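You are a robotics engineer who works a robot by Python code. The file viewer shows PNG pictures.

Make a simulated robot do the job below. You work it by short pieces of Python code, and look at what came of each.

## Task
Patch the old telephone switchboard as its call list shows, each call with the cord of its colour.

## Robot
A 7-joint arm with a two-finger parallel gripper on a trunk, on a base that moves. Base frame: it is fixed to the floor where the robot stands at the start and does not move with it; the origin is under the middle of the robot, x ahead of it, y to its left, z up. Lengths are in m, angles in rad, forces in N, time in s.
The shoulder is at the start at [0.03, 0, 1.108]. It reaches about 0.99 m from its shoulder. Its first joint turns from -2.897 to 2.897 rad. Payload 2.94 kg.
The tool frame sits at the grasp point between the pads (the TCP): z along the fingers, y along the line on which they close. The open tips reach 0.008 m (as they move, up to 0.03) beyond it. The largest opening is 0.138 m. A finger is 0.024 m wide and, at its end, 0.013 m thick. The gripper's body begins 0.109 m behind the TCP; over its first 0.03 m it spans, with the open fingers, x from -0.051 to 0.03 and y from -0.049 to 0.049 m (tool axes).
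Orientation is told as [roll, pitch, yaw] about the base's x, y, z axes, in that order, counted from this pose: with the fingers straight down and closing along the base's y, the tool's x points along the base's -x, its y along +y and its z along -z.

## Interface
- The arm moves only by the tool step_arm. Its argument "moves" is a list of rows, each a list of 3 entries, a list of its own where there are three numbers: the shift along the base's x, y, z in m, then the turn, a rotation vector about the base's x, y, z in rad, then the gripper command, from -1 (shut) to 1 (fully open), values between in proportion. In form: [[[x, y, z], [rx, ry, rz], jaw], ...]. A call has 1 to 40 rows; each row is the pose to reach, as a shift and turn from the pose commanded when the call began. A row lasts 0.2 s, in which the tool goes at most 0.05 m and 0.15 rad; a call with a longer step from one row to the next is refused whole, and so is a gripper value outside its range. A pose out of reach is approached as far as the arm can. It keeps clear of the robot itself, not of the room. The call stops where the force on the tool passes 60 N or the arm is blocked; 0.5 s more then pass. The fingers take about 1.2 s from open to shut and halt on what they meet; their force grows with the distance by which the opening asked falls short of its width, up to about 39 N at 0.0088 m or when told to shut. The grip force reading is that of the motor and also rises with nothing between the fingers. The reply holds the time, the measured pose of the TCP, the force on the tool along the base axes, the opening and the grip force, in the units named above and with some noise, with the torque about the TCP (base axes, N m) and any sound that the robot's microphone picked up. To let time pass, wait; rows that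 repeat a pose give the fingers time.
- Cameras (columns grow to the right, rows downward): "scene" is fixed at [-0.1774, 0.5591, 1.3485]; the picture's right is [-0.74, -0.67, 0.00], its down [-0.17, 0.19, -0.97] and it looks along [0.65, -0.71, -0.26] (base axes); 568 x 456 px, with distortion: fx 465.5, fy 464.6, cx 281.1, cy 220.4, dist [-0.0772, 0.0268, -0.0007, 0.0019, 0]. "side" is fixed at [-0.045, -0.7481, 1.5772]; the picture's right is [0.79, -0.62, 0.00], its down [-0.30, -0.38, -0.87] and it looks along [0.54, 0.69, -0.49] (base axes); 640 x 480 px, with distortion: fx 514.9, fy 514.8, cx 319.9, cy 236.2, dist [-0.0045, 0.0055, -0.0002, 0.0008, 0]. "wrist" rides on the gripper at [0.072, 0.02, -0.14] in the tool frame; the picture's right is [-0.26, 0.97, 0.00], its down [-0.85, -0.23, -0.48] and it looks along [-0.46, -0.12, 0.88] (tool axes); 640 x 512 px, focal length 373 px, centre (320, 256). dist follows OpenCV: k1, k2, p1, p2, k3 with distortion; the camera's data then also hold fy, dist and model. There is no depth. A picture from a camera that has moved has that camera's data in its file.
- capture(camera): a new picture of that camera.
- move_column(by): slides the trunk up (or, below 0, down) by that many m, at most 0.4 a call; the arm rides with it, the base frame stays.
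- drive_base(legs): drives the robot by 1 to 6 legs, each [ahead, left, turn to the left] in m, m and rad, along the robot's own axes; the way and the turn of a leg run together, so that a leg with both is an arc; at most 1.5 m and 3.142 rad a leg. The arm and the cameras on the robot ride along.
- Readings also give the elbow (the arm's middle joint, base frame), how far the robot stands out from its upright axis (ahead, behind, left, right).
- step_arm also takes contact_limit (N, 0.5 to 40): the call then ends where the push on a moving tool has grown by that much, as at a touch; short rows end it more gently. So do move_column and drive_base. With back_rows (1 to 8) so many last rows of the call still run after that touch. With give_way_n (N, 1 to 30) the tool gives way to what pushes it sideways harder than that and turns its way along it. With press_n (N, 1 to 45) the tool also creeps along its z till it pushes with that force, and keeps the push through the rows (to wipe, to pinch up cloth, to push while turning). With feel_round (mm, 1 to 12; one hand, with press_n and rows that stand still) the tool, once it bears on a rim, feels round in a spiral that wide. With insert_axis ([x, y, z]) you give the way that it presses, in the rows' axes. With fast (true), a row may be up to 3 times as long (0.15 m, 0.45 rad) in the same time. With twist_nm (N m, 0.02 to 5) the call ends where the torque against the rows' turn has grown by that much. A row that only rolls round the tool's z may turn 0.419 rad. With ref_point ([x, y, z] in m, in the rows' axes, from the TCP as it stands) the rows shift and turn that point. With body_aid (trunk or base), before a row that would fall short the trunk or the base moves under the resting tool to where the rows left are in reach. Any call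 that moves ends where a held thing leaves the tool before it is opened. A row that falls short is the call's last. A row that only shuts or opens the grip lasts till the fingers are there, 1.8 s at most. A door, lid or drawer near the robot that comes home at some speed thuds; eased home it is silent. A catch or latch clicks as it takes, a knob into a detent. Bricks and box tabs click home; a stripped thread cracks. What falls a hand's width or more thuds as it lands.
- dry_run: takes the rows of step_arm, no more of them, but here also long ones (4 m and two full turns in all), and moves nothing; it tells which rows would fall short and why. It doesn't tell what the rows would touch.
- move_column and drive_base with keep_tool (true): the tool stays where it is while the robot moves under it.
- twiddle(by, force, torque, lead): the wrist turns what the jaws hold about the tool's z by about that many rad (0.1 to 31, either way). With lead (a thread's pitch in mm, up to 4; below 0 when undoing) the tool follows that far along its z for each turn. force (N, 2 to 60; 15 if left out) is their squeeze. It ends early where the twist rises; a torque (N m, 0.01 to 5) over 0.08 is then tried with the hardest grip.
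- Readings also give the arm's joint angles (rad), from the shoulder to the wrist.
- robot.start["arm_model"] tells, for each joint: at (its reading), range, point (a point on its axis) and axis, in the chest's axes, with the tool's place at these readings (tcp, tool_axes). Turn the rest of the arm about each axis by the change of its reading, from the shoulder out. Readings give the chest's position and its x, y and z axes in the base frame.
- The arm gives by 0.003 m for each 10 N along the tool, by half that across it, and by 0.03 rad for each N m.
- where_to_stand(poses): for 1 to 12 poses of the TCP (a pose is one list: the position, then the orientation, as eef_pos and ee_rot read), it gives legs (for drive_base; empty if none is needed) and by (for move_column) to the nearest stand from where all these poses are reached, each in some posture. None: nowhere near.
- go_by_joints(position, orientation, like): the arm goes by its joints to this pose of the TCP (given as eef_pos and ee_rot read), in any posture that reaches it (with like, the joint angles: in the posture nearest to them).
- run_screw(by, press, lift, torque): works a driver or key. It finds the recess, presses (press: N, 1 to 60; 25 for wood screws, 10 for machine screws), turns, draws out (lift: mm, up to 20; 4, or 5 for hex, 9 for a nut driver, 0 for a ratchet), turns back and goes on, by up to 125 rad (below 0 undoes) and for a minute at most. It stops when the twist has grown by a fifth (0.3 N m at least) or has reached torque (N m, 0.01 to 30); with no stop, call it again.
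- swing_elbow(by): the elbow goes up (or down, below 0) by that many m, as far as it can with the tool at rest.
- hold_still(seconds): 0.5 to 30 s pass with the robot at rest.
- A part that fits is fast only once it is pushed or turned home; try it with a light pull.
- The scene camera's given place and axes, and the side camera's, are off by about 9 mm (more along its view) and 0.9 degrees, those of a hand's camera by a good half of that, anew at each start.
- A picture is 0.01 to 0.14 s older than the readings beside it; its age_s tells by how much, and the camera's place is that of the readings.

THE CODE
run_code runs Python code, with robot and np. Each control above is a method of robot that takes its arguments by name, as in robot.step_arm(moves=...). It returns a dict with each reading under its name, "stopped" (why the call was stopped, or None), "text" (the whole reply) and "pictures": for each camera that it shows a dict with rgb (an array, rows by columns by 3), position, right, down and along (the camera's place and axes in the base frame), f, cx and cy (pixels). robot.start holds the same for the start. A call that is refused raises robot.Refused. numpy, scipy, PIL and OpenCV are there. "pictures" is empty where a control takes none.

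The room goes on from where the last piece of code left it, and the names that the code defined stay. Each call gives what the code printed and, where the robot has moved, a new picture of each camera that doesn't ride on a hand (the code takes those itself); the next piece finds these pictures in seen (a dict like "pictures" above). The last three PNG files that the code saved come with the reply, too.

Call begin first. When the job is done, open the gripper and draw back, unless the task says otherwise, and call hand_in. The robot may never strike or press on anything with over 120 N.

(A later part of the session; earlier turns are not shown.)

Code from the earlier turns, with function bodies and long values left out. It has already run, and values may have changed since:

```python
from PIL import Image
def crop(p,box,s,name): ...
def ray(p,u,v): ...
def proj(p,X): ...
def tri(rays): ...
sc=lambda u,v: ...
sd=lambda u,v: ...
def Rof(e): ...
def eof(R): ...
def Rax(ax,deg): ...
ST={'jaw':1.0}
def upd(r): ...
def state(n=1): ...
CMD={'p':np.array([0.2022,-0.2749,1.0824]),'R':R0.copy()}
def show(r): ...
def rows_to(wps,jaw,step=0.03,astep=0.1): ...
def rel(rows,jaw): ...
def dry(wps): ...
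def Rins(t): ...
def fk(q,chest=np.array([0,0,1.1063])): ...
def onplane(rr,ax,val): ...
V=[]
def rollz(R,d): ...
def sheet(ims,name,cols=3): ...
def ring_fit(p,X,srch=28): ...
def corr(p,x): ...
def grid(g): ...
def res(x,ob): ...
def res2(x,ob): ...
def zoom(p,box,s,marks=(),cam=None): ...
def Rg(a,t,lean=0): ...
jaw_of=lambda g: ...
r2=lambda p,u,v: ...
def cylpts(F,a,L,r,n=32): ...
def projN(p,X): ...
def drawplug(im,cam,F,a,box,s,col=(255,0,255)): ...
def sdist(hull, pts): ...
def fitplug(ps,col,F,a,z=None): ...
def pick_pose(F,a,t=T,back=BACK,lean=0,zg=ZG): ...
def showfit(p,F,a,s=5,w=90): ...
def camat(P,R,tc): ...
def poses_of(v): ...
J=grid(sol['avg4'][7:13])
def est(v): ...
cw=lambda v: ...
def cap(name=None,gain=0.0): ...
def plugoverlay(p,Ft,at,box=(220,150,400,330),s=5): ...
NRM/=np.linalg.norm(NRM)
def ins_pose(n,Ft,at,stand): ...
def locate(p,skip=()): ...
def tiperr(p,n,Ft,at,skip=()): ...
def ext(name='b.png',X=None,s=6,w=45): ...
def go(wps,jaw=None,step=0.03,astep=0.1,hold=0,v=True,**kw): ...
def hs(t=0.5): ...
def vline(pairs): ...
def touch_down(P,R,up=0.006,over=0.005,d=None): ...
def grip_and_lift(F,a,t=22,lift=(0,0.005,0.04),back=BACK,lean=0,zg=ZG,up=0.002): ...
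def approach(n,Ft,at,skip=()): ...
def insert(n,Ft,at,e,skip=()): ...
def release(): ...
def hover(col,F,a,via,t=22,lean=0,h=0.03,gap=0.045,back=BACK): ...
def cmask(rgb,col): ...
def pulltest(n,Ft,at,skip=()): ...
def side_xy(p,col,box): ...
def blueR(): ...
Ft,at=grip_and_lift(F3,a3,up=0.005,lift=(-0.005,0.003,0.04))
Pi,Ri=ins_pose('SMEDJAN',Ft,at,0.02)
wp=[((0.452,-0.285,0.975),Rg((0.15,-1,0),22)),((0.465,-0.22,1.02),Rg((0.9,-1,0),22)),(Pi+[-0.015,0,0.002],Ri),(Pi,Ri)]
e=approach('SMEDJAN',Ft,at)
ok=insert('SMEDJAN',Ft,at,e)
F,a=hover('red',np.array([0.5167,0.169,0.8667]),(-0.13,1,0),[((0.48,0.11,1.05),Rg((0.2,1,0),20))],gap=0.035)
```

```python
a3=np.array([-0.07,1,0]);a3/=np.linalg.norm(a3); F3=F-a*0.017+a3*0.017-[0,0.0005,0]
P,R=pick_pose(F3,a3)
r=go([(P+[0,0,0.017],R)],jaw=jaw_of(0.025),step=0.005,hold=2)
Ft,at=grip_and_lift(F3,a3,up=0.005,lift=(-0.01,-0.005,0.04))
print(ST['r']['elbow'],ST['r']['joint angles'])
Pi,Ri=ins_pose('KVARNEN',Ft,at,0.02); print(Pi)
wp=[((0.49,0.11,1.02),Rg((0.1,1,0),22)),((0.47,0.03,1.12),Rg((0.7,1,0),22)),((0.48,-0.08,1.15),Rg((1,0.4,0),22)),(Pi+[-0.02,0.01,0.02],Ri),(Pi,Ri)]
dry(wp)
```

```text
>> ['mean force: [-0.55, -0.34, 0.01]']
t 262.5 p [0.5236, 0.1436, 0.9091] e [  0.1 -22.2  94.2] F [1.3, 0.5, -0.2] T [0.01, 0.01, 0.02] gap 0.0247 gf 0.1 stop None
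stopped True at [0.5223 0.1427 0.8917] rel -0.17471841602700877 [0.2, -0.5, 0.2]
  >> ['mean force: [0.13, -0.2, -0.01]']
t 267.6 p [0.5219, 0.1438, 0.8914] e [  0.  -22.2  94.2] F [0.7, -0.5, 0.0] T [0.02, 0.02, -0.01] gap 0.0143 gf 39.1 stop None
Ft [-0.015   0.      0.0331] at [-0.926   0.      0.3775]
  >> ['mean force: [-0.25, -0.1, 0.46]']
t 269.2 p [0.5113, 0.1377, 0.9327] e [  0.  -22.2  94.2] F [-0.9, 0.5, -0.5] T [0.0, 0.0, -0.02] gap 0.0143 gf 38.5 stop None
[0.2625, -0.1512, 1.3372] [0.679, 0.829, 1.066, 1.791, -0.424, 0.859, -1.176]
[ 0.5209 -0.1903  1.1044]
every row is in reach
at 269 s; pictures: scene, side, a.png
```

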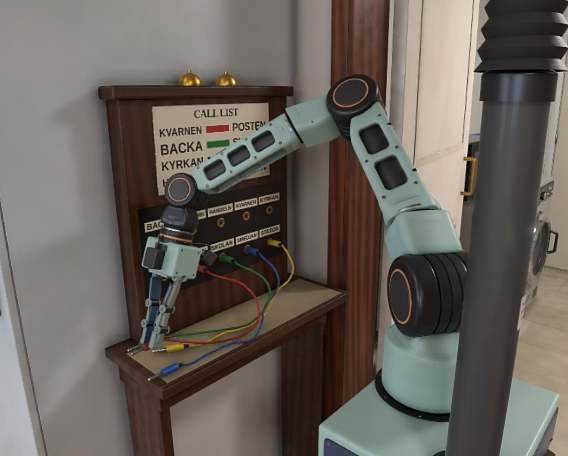

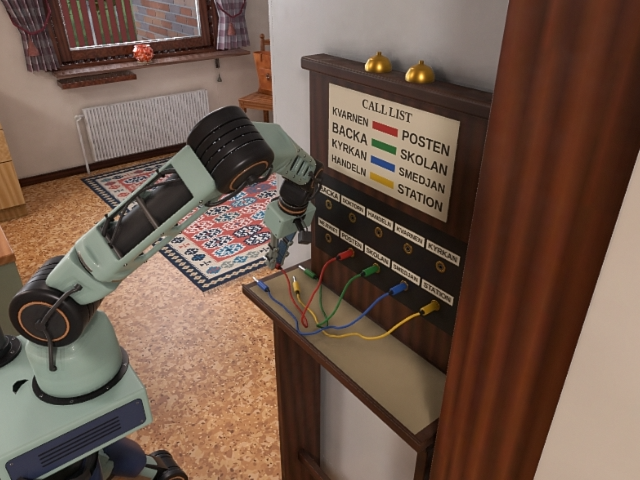

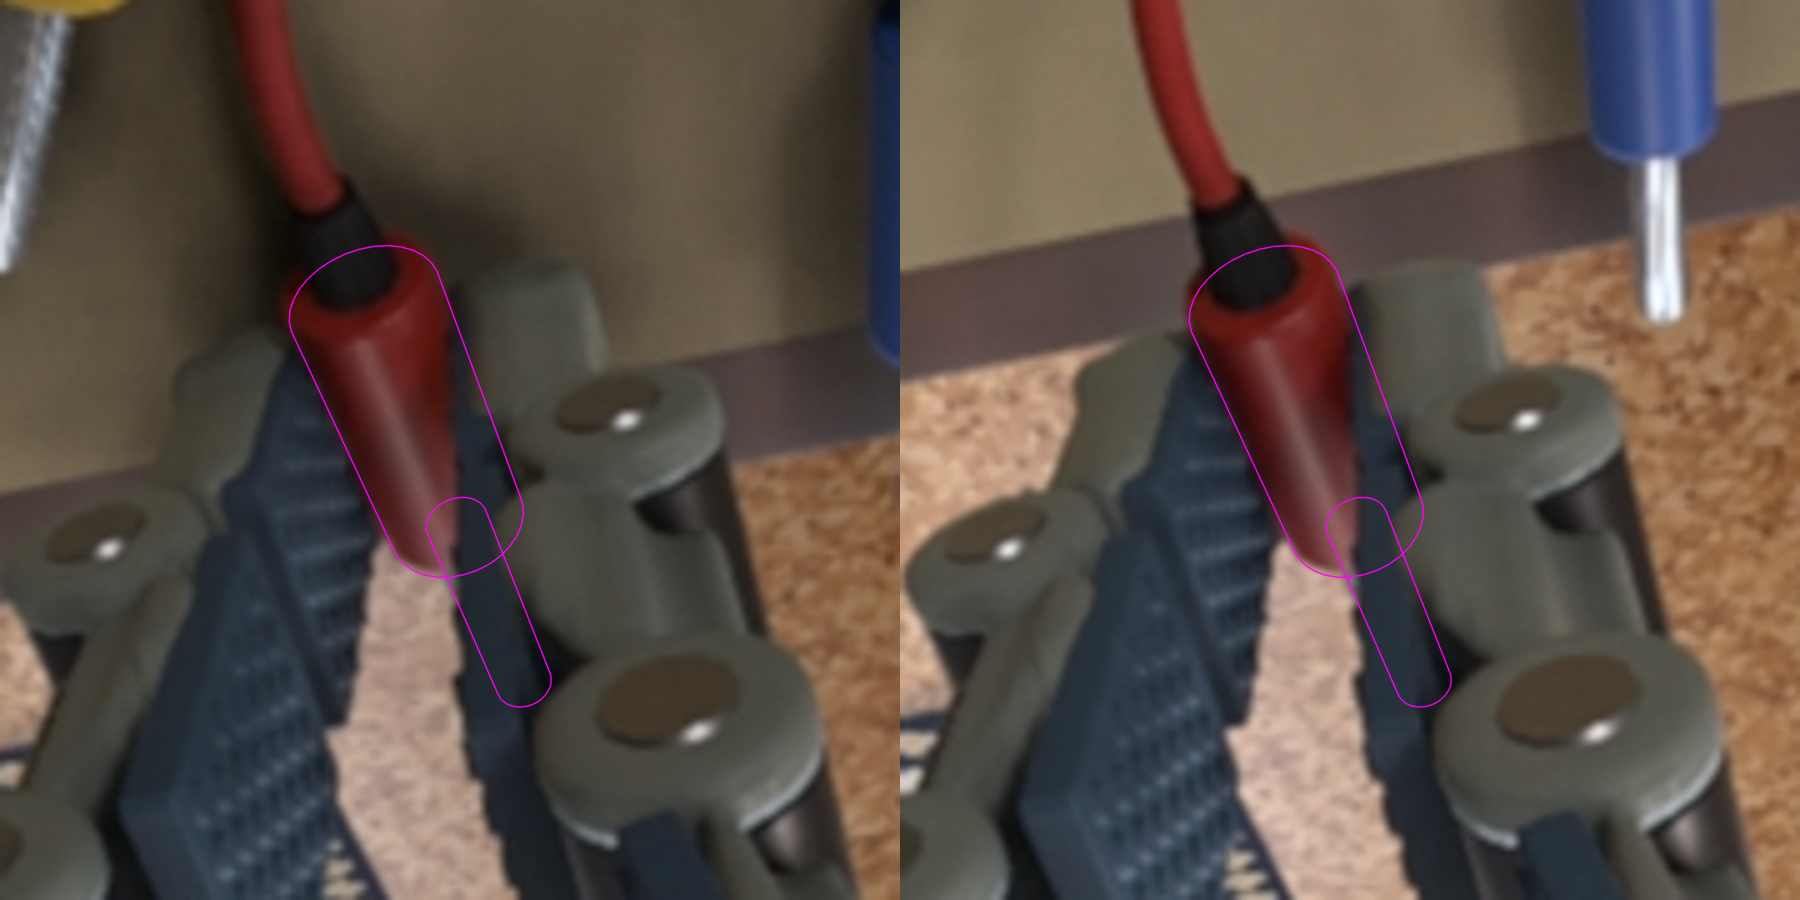

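```python
pbefore=V[-1]
a2=np.array([0,1.,0]); F2=np.array([0.503,0.147,0.8667]); R2=Rg(a2,22); P2=F2-R2@Ft
r=go([(P2+[0,0,0.015],R2)],step=0.008,astep=0.05,hold=1)
r=touch_down(P2,R2,up=0.005,over=0.002)
r=go([(CMD['p'],CMD['R'])],jaw=jaw_of(0.0205),hold=4)
p1=cap(gain=0.3); F,a=fitplug([p1],'red',F2,a2); print(F,a)
sheet([showfit(p1,F,a),plugoverlay(pbefore,Ft,at)],'b.png',2)
```

```text
t 270.5 p [0.503, 0.1216, 0.9063] e [ -0.3 -22.1  90. ] F [-0.6, 0.8, -0.1] T [0.01, -0.01, 0.02] gap 0.0143 gf 38.4 stop None
stopped True at [0.503  0.1207 0.8918] rel -0.012657312158159684 [-0.5, -0.6, -0.4]
  >> ['mean force: [-0.12, -0.04, -0.05]']
t 275.4 p [0.503, 0.1206, 0.8915] e [ -0.3 -21.9  90. ] F [0.0, 0.0, -0.3] T [0.03, -0.05, 0.02] gap 0.0208 gf 0.0 stop None
[0.5067 0.1455 0.8667] [0.0125 0.9999 0.    ]
at 275 s; pictures: scene, side, b.png
```

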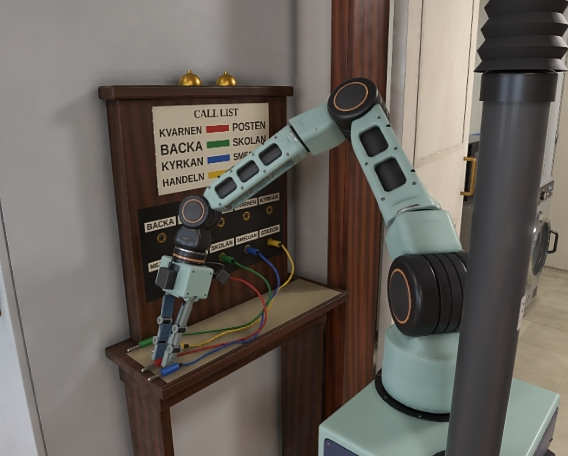

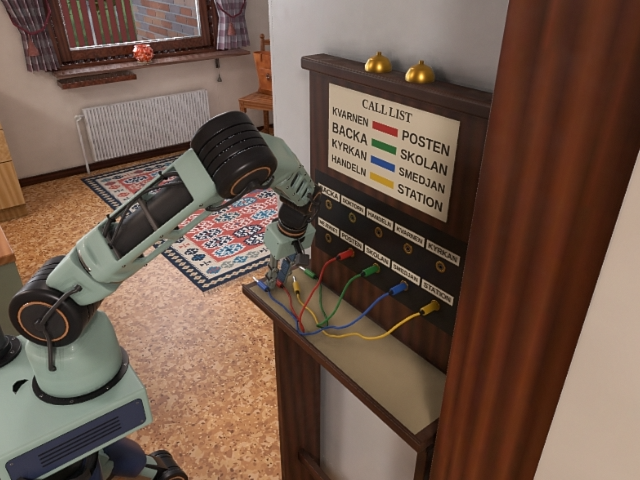

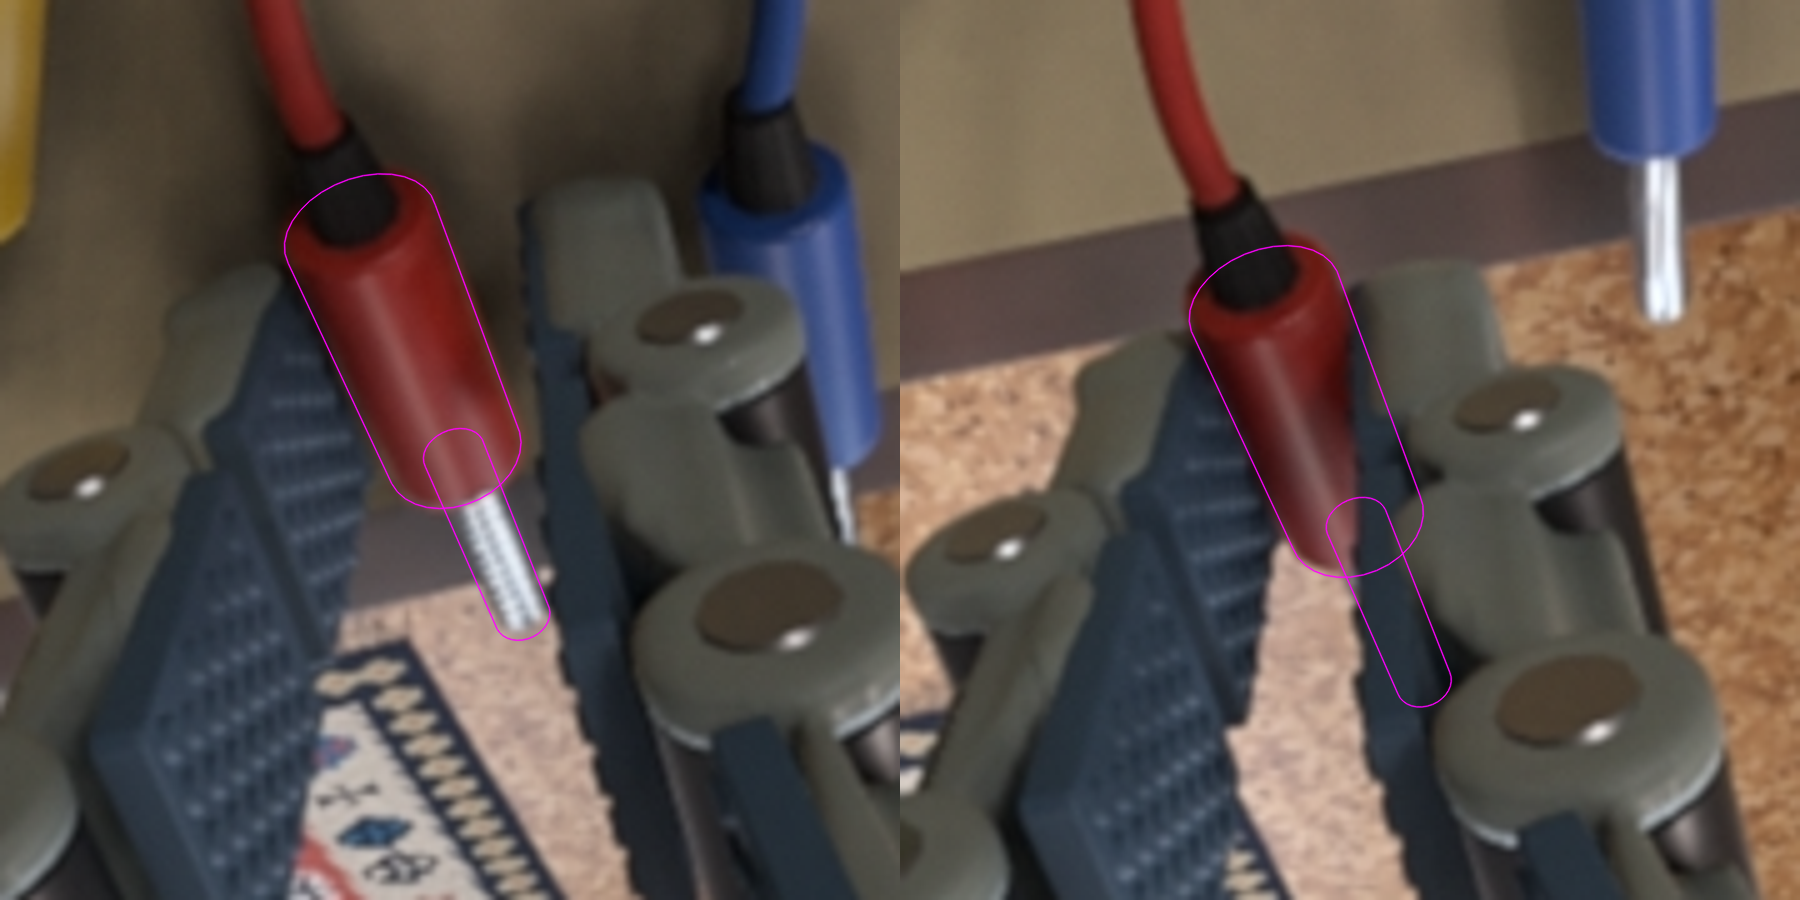

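```python
F3=np.array([0.505,0.1455,0.8667])
r=go([(CMD['p']+[0,0,0.0015],CMD['R'])],hold=1,v=False)
Ft,at=grip_and_lift(F3,a2,up=0.0015,lift=(-0.005,-0.005,0.04))
Pi,Ri=ins_pose('KVARNEN',Ft,at,0.02); print(Pi)
wp=[((0.49,0.10,1.02),Rg((0.1,1,0),22)),((0.47,0.03,1.12),Rg((0.7,1,0),22)),((0.48,-0.08,1.15),Rg((1,0.4,0),22))]
r=go(wp,step=0.012,astep=0.06,hold=2); print(r['elbow'],r['joint angles'])
```

```text
stopped True at [0.505  0.1185 0.8915] rel 0.06991994699689918 [0.0, -0.8, 1.0]
  >> ['mean force: [-0.26, -0.06, -0.12]']
t 279.5 p [0.5051, 0.1185, 0.8918] e [ -0.3 -21.9  90. ] F [-0.3, 0.6, -0.3] T [-0.01, 0.02, -0.05] gap 0.0139 gf 38.3 stop None
Ft [-0.0159  0.      0.0326] at [-0.9275  0.      0.3737]
  >> ['mean force: [0.31, -0.39, -0.34]']
t 281.2 p [0.4997, 0.1138, 0.9313] e [ -0.2 -21.9  90. ] F [0.3, 0.4, -0.5] T [0.01, 0.02, -0.01] gap 0.0139 gf 39.0 stop None
[ 0.5204 -0.1903  1.1038]
  >> ['mean force: [-0.03, -0.61, 0.26]']
t 287.5 p [0.4787, -0.0812, 1.1497] e [ -0.1 -21.9  21.9] F [0.7, 0.8, -0.6] T [0.01, -0.02, 0.03] gap 0.0139 gf 38.5 stop None
[0.0479, -0.0448, 1.4661] [1.983, 0.113, 1.747, 1.869, 0.133, 0.984, -0.689]
at 288 s; pictures: scene, side, a.png
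```

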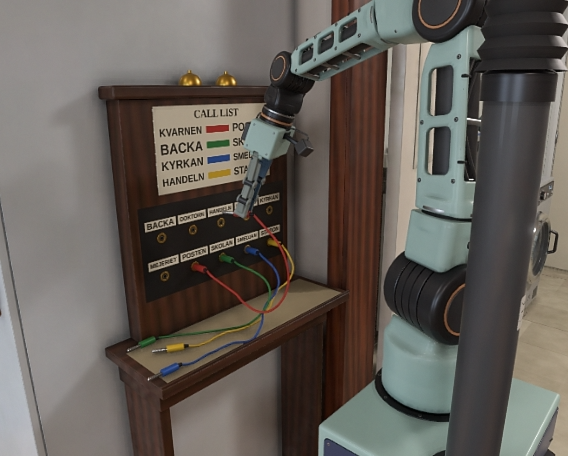

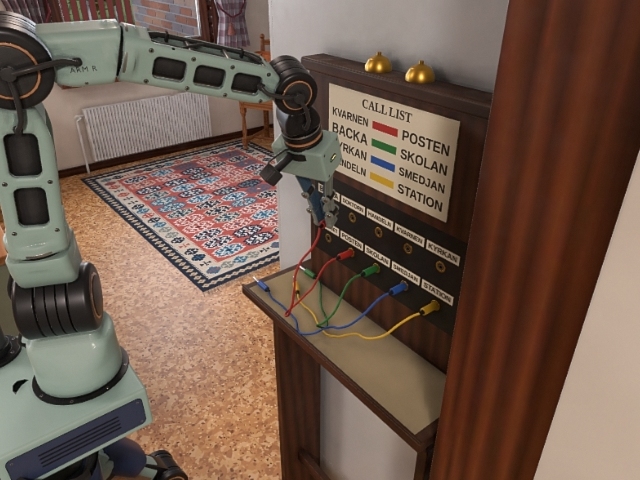

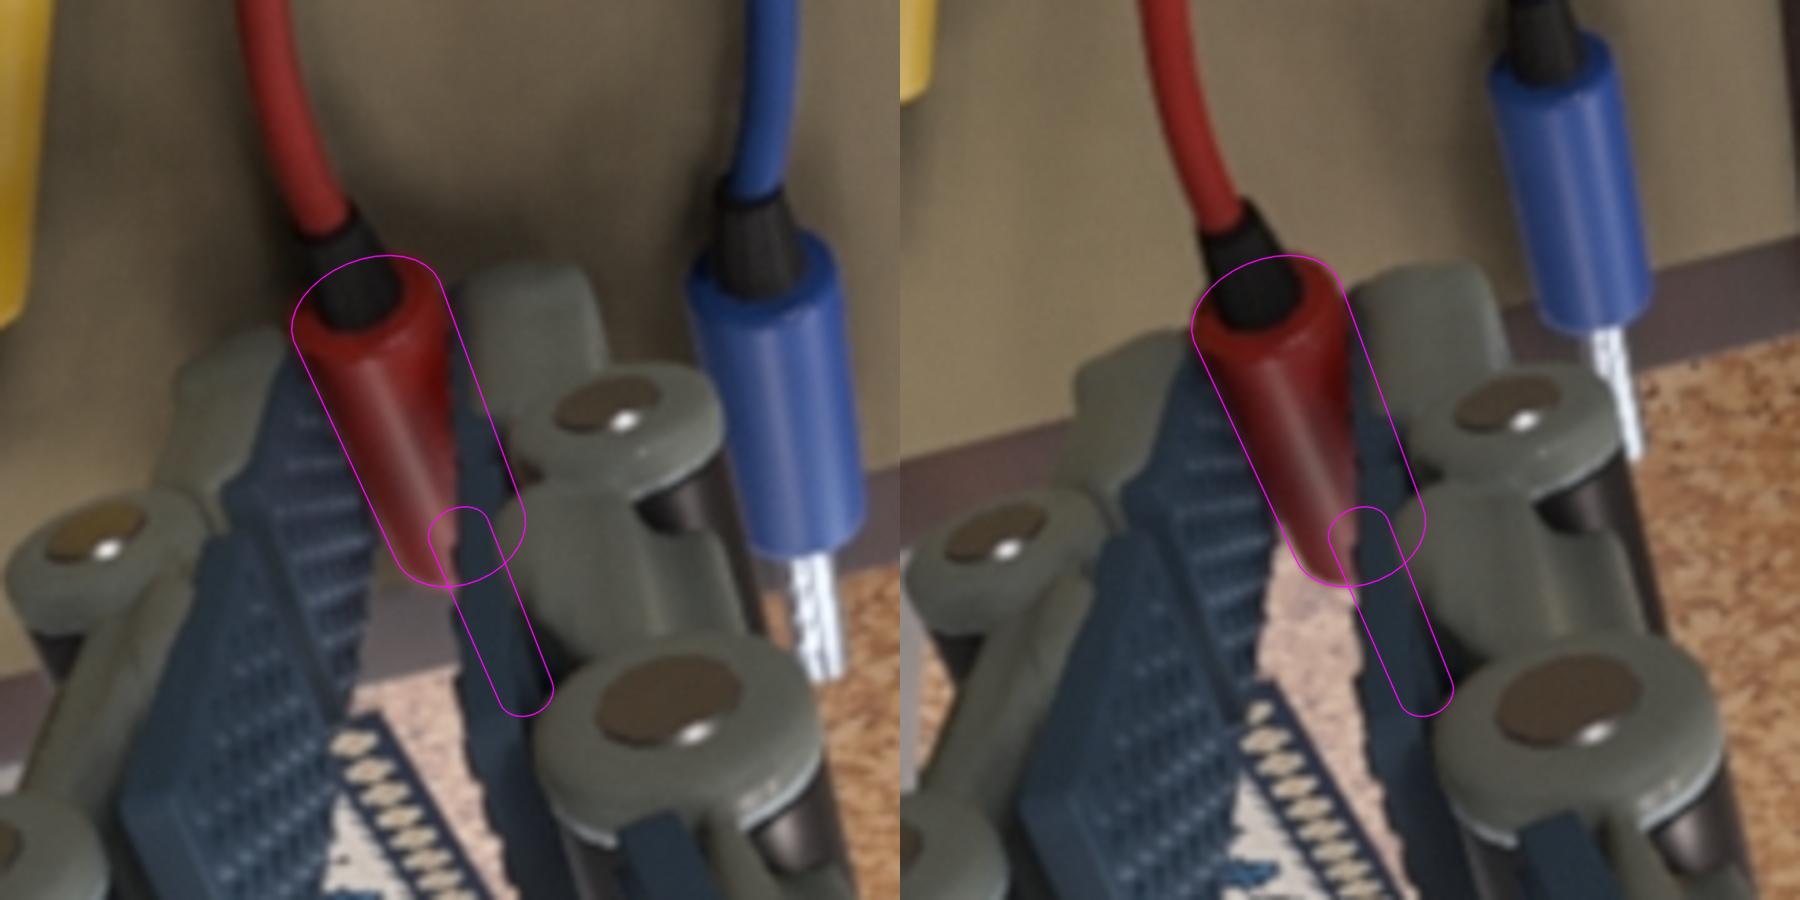

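```python
r=go([(Pi+[-0.02,0.02,0.02],Ri),(Pi,Ri)],step=0.012,astep=0.06,hold=2); print(r['elbow'],r['joint angles'])
e=approach('KVARNEN',Ft,at)
```

```text
>> ['mean force: [0.5, -0.17, -0.16]']
t 290.5 p [0.5217, -0.1906, 1.1037] e [  0.2 -22.1  -0.6] F [0.3, 0.3, -0.7] T [0.05, 0.03, -0.01] gap 0.0139 gf 39.0 stop None
[0.0856, -0.1185, 1.4412] [1.363, 0.318, 1.098, 1.787, -0.209, 0.845, -0.222]
rings ['DOKTORN', 'HANDELN'] corr [ 0.1888  0.3327 -0.7251] [-0.0629  0.0014 -0.012 ]
tip-jack mm [-19.5679   0.8412  -1.2244] axis [ 1.     -0.0068  0.0017]
rings ['HANDELN'] corr [0.0479 0.408  0.2362] [ 0.0151 -0.0171  0.0169]
tip-jack mm [-5.8336 -0.3689  1.3326] axis [ 1.     -0.0064  0.0017]
at 292 s; pictures: scene, side, b.png, a.png
```

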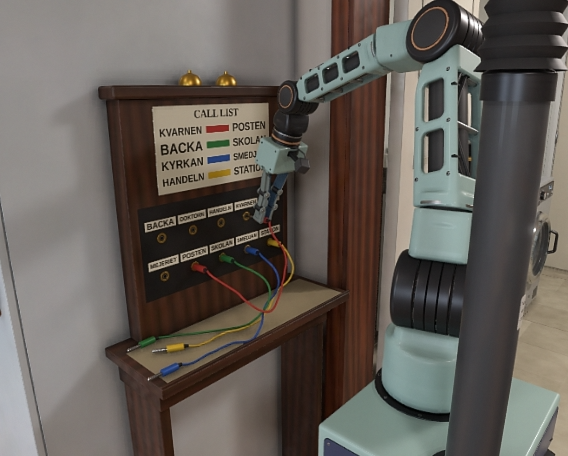

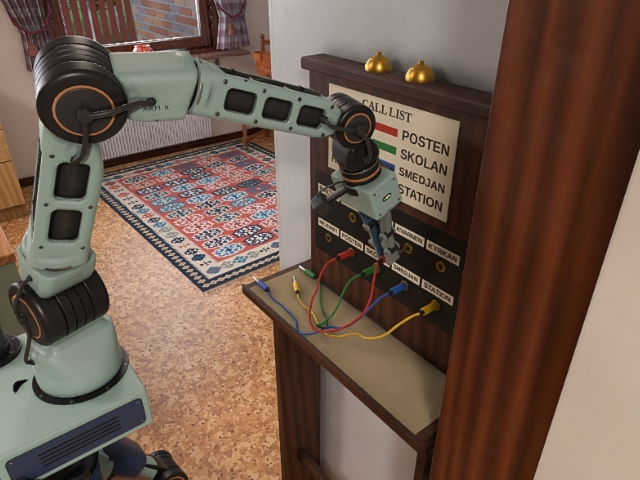

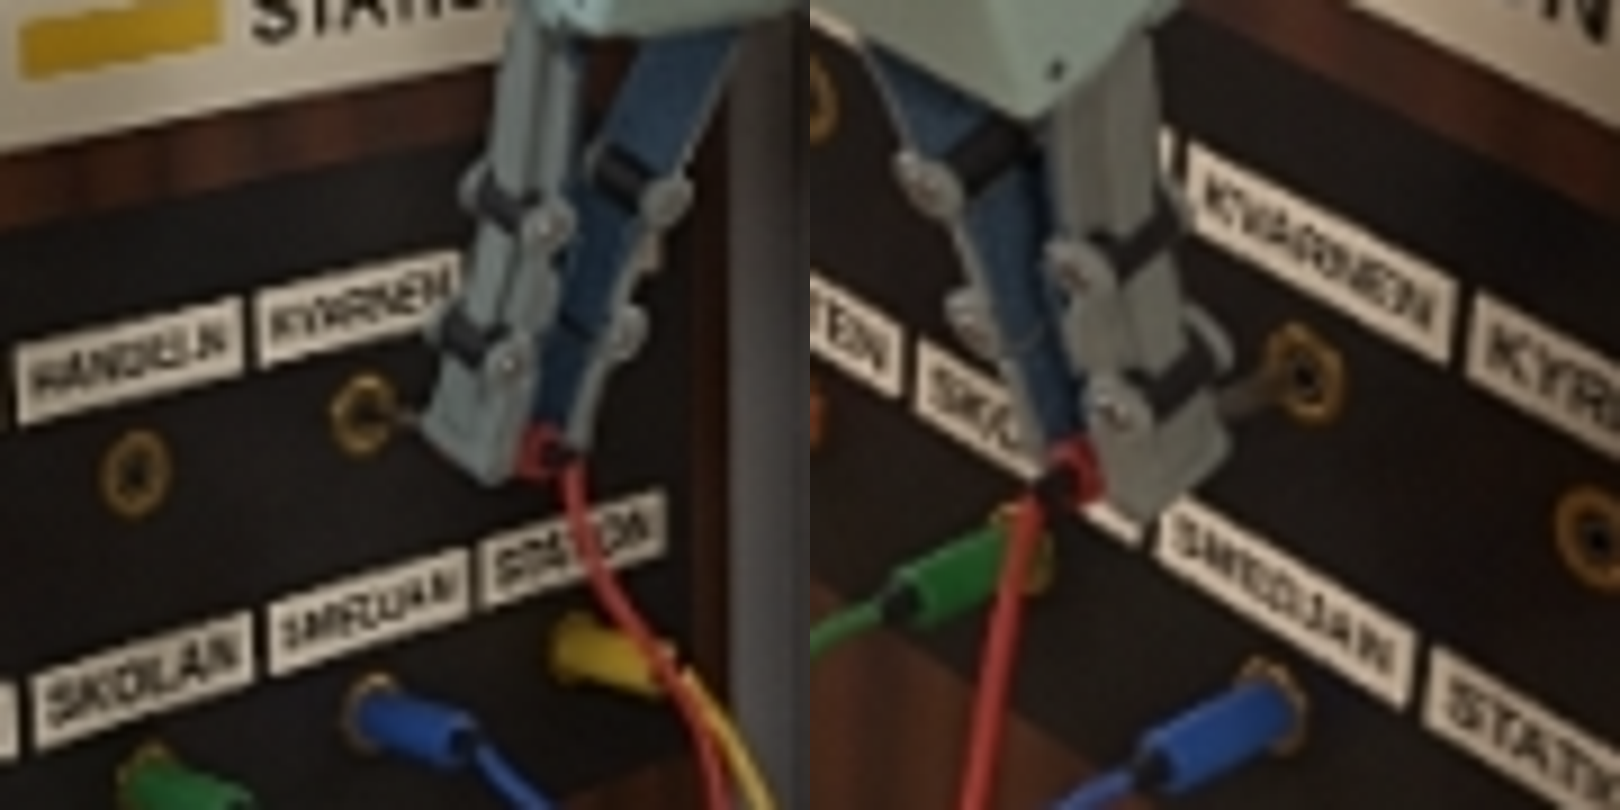

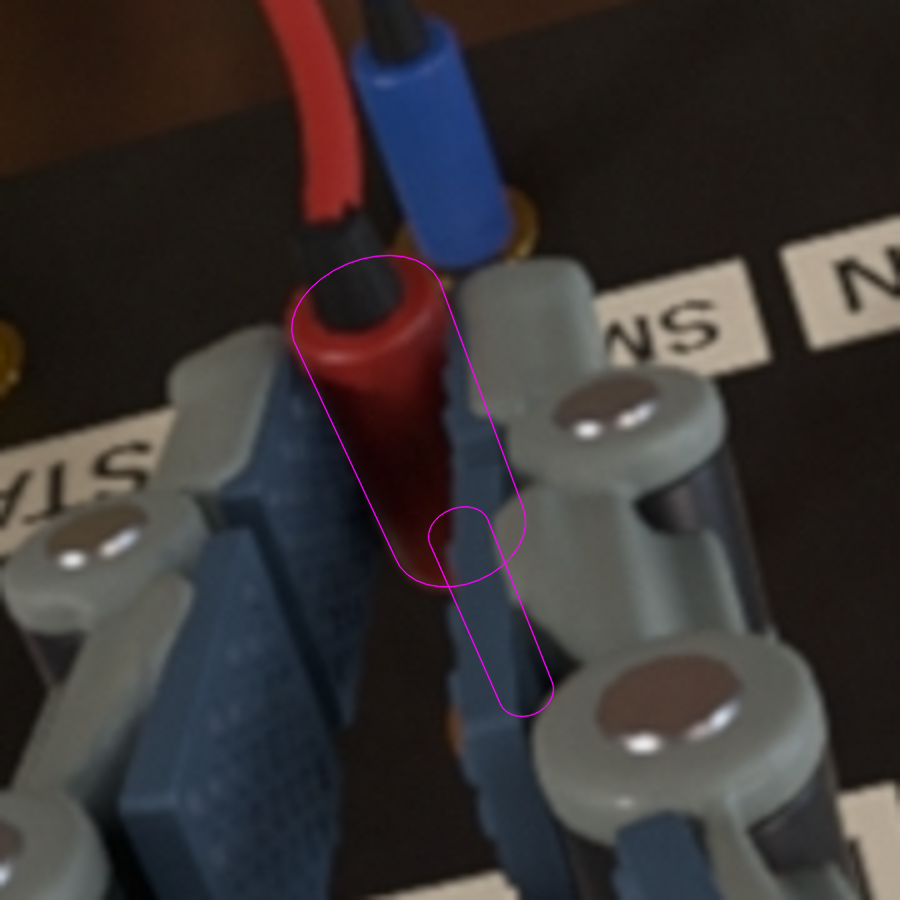

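```python
ok=insert('KVARNEN',Ft,at,e)
if ok: pulltest('KVARNEN',Ft,at)
ext(X=J['KVARNEN']-[0.02,0,0],s=9)
```

```text
t 294.3 p [0.5481, -0.191, 1.1042] e [  0.2 -22.1  -0.6] F [-0.7, 0.3, 0.0] T [0.02, 0.01, 0.02] gap 0.0139 gf 38.9 stop None
depth 0.007166331978369356
t 296.1 p [0.5569, -0.1903, 1.1037] e [  0.2 -21.7  -0.6] F [-6.1, 1.2, 0.6] T [-0.01, 0.07, 0.01] gap 0.0139 gf 38.7 stop None
depth 0.019166235979521384
  >> ['heard: snap']
t 298.9 p [0.57, -0.1912, 1.1047] e [  0.1 -21.1  -0.4] F [-14.9, 1.9, 3.4] T [0.03, 0.26, 0.0] gap 0.0139 gf 38.5 stop None
depth 0.03649986133155181
t 299.4 p [0.57, -0.1912, 1.1047] e [  0.2 -21.2  -0.4] F [-15.7, 0.8, 2.1] T [0.05, 0.22, 0.03] gap 0.0139 gf 39.1 stop None
rings ['HANDELN', 'KYRKAN'] corr [-1.7429  0.0519 -0.2082] [-0.0445  0.0066  0.0431]
tip-jack mm [29.5262 -0.4351 -0.0136] axis [ 0.9999 -0.0048 -0.0096]
  >> ['mean force: [1.48, 0.65, -0.66]']
t 301.7 p [0.57, -0.1921, 1.1033] e [  0.1 -21.9  -0.4] F [2.0, 1.9, -0.5] T [0.04, -0.02, 0.04] gap 0.0139 gf 39.7 stop None
rings ['HANDELN', 'KYRKAN'] corr [0.2888 0.6838 0.1668] [-0.012  -0.0298  0.07  ]
tip-jack mm [29.4604 -0.4035  0.1481] axis [ 1.     -0.0049  0.0016]
  >> ['mean force: [-5.63, 0.69, 0.57]']
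t 303.0 p [0.5701, -0.1921, 1.1036] e [  0.2 -21.7  -0.5] F [-5.6, 0.5, -0.1] T [0.02, 0.07, 0.03] gap 0.0139 gf 39.0 stop None
at 303 s; pictures: scene, side, a.png, b.png
```

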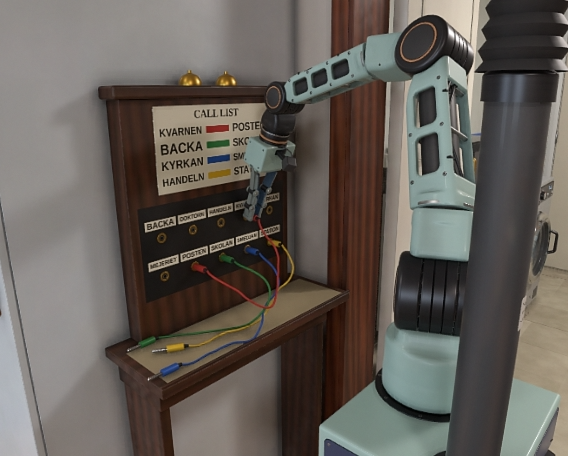

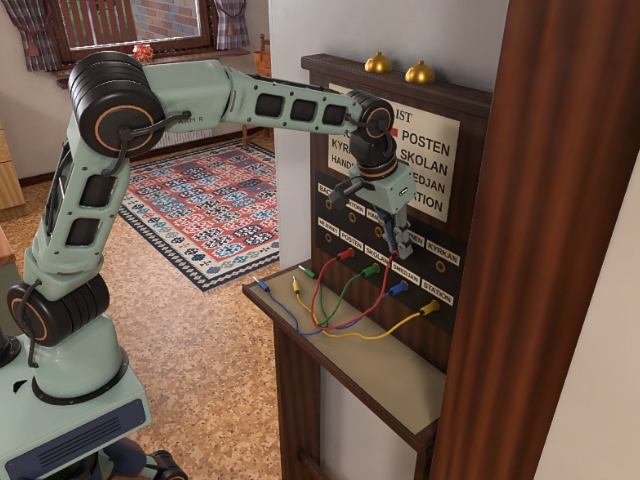

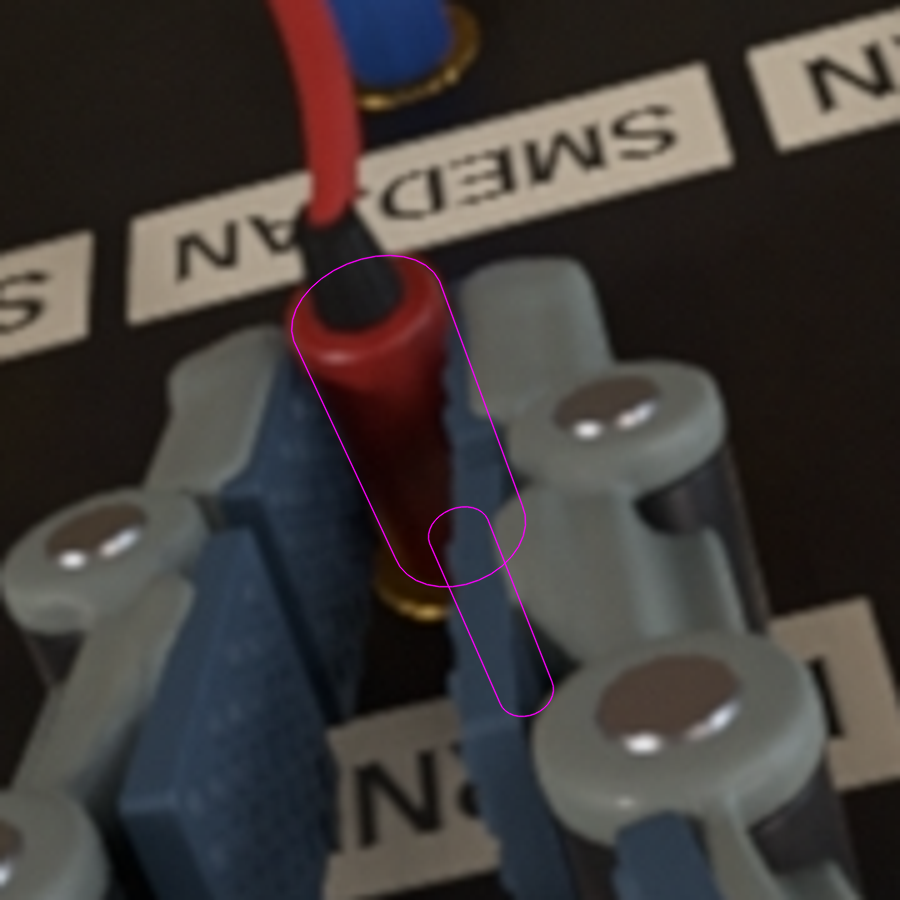

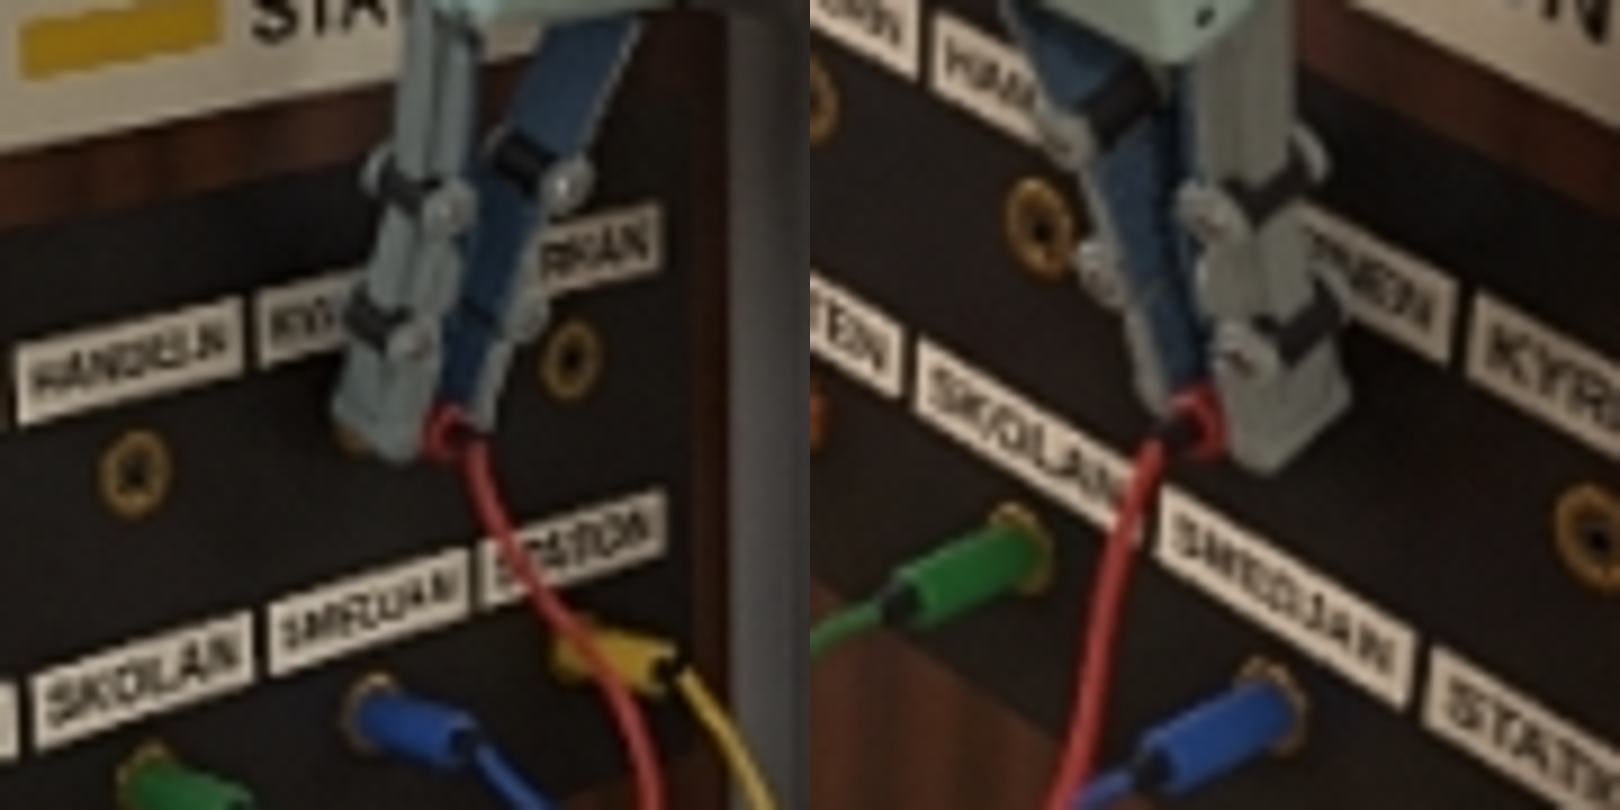

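```python
r=go([(CMD['p']-NRM*0.002,CMD['R'])],hold=1,v=False)
release()
r=go([((0.46,-0.05,1.14),Rg((1,0.2,0),8)),((0.46,0.04,1.10),Rg((1,0.6,0),5))],jaw=1,hold=2)
pS=cap('c.png',gain=0.3)
for c,F0,a0 in [('blue',(0.468,0.157),(0,1)),('yellow',(0.535,0.10),(0.4,1)),('green',(0.59,0.126),(0,1))]:
    print(c,fitplug([pS],c,F0+(0.8667,),np.array(a0+(0,))/np.linalg.norm(a0)))
```

```text
>> ['mean force: [-0.42, 0.58, 0.55]']
t 307.4 p [0.509, -0.192, 1.1637] e [  0.3 -21.9  -0.4] F [-0.8, 0.1, 0.4] T [0.02, 0.03, -0.02] gap 0.0317 gf 0.1 stop None
  >> ['mean force: [0.02, 0.76, 0.09]']
t 309.9 p [0.46, 0.041, 1.1014] e [ 0.3 -4.8 30.9] F [0.7, 0.3, 0.7] T [-0.01, 0.03, -0.03] gap 0.1381 gf 0.2 stop None
blue (array([0.4708, 0.1545, 0.8667]), array([0.0247, 0.9997, 0.    ]))
yellow (array([0.5366, 0.0979, 0.8667]), array([0.4746, 0.8802, 0.    ]))
green (array([0.5909, 0.1266, 0.8667]), array([-0.0118,  0.9999,  0.    ]))
at 310 s; pictures: scene, side, c.png
```

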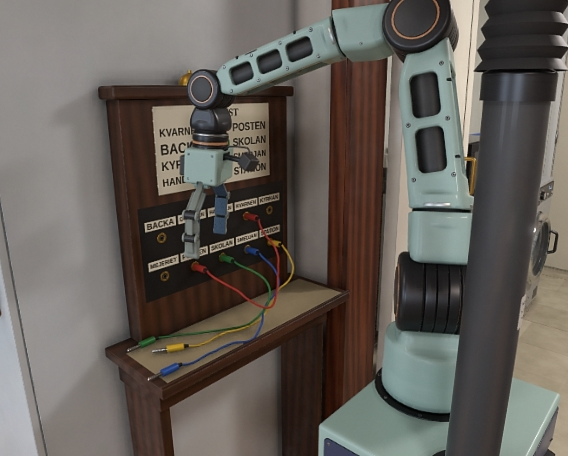

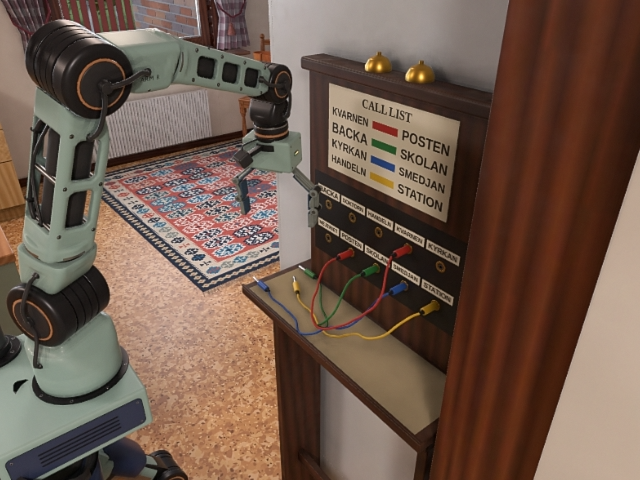

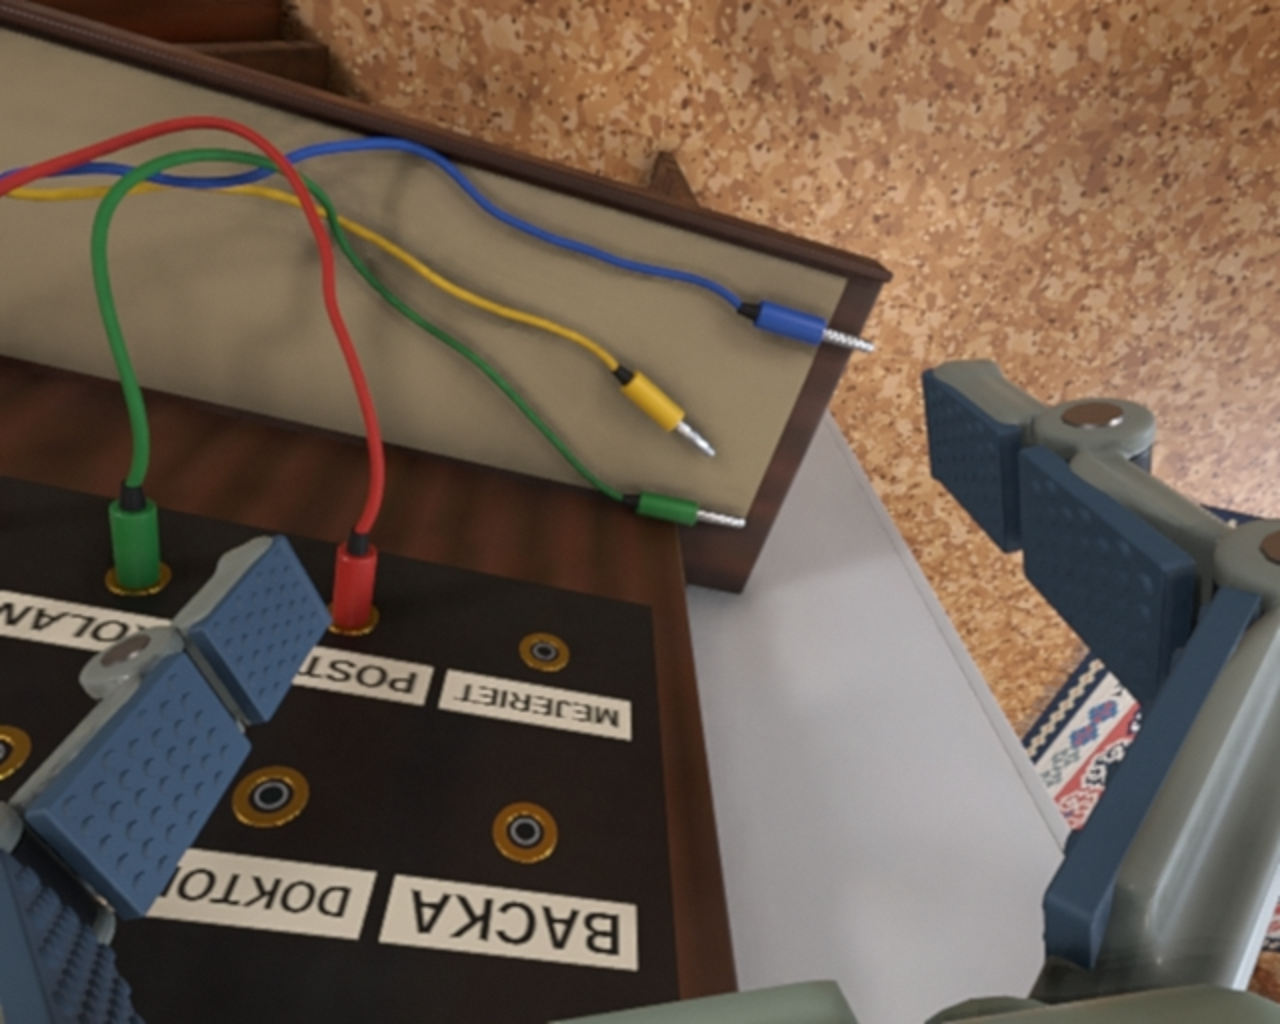

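```python
print('wall base',onplane(r2(pS,830,415),2,0.0),onplane(r2(pS,1030,770),2,0.0),'shelf back',onplane(r2(pS,742,592),2,0.859))
F,a=hover('yellow',np.array([0.5366,0.098,0.8667]),(0.47,0.88,0),[((0.50,0.08,1.04),Rg((0.5,0.88,0),12))],t=12,gap=0.035)
P,R=pick_pose(F,a,t=12,zg=0.025)
r=go([(P+[0,0,0.017],R)],jaw=jaw_of(0.024),step=0.005,hold=2)
Ft,at=grip_and_lift(F,a,t=12,zg=0.025,up=0.005,lift=(-0.005,0,0.02))
```

```text
wall base [0.8336 0.5578 0.    ] [1.6329 1.4758 0.    ] shelf back [0.6445 0.1782 0.859 ]
[0.5375 0.0976 0.8667] [0.4728 0.8812 0.    ]
  >> ['mean force: [0.07, -0.21, -0.18]']
t 314.0 p [0.5274, 0.079, 0.9242] e [ -0.1 -12.   61.8] F [-0.2, -0.2, 0.7] T [0.04, -0.02, 0.01] gap 0.0349 gf 0.1 stop None
[0.709, 0.752, 1.042, 1.868, -0.668, 0.806, -0.468]
[0.5378 0.0977 0.8667] [0.4739 0.8806 0.    ] (array([0.5381, 0.0979, 0.8667]), array([0.4744, 0.8803, 0.    ]))
  >> ['mean force: [0.08, -0.02, 0.04]']
t 315.1 p [0.5267, 0.0786, 0.9093] e [ -0.1 -11.9  61.9] F [-0.3, 0.3, 0.0] T [-0.01, 0.0, 0.03] gap 0.0239 gf 0.2 stop None
stopped True at [0.5273 0.0782 0.8909] rel 0.25769239979034353 [-0.7, -0.2, 1.5]
  >> ['mean force: [0.08, -0.14, 0.11]']
t 320.0 p [0.5269, 0.0774, 0.8904] e [ -0.1 -11.9  61.8] F [-0.2, -0.2, 0.0] T [-0.04, 0.01, 0.02] gap 0.0141 gf 39.0 stop None
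Ft [-0.0177  0.      0.028 ] at [-0.9783  0.      0.207 ]
  >> ['mean force: [0.1, -0.03, 0.11]']
t 321.1 p [0.5231, 0.0799, 0.9107] e [ -0.1 -11.9  61.8] F [0.3, -0.2, 0.1] T [0.0, 0.01, -0.01] gap 0.0141 gf 39.0 stop None
at 321 s; pictures: scene, side, a.png
```

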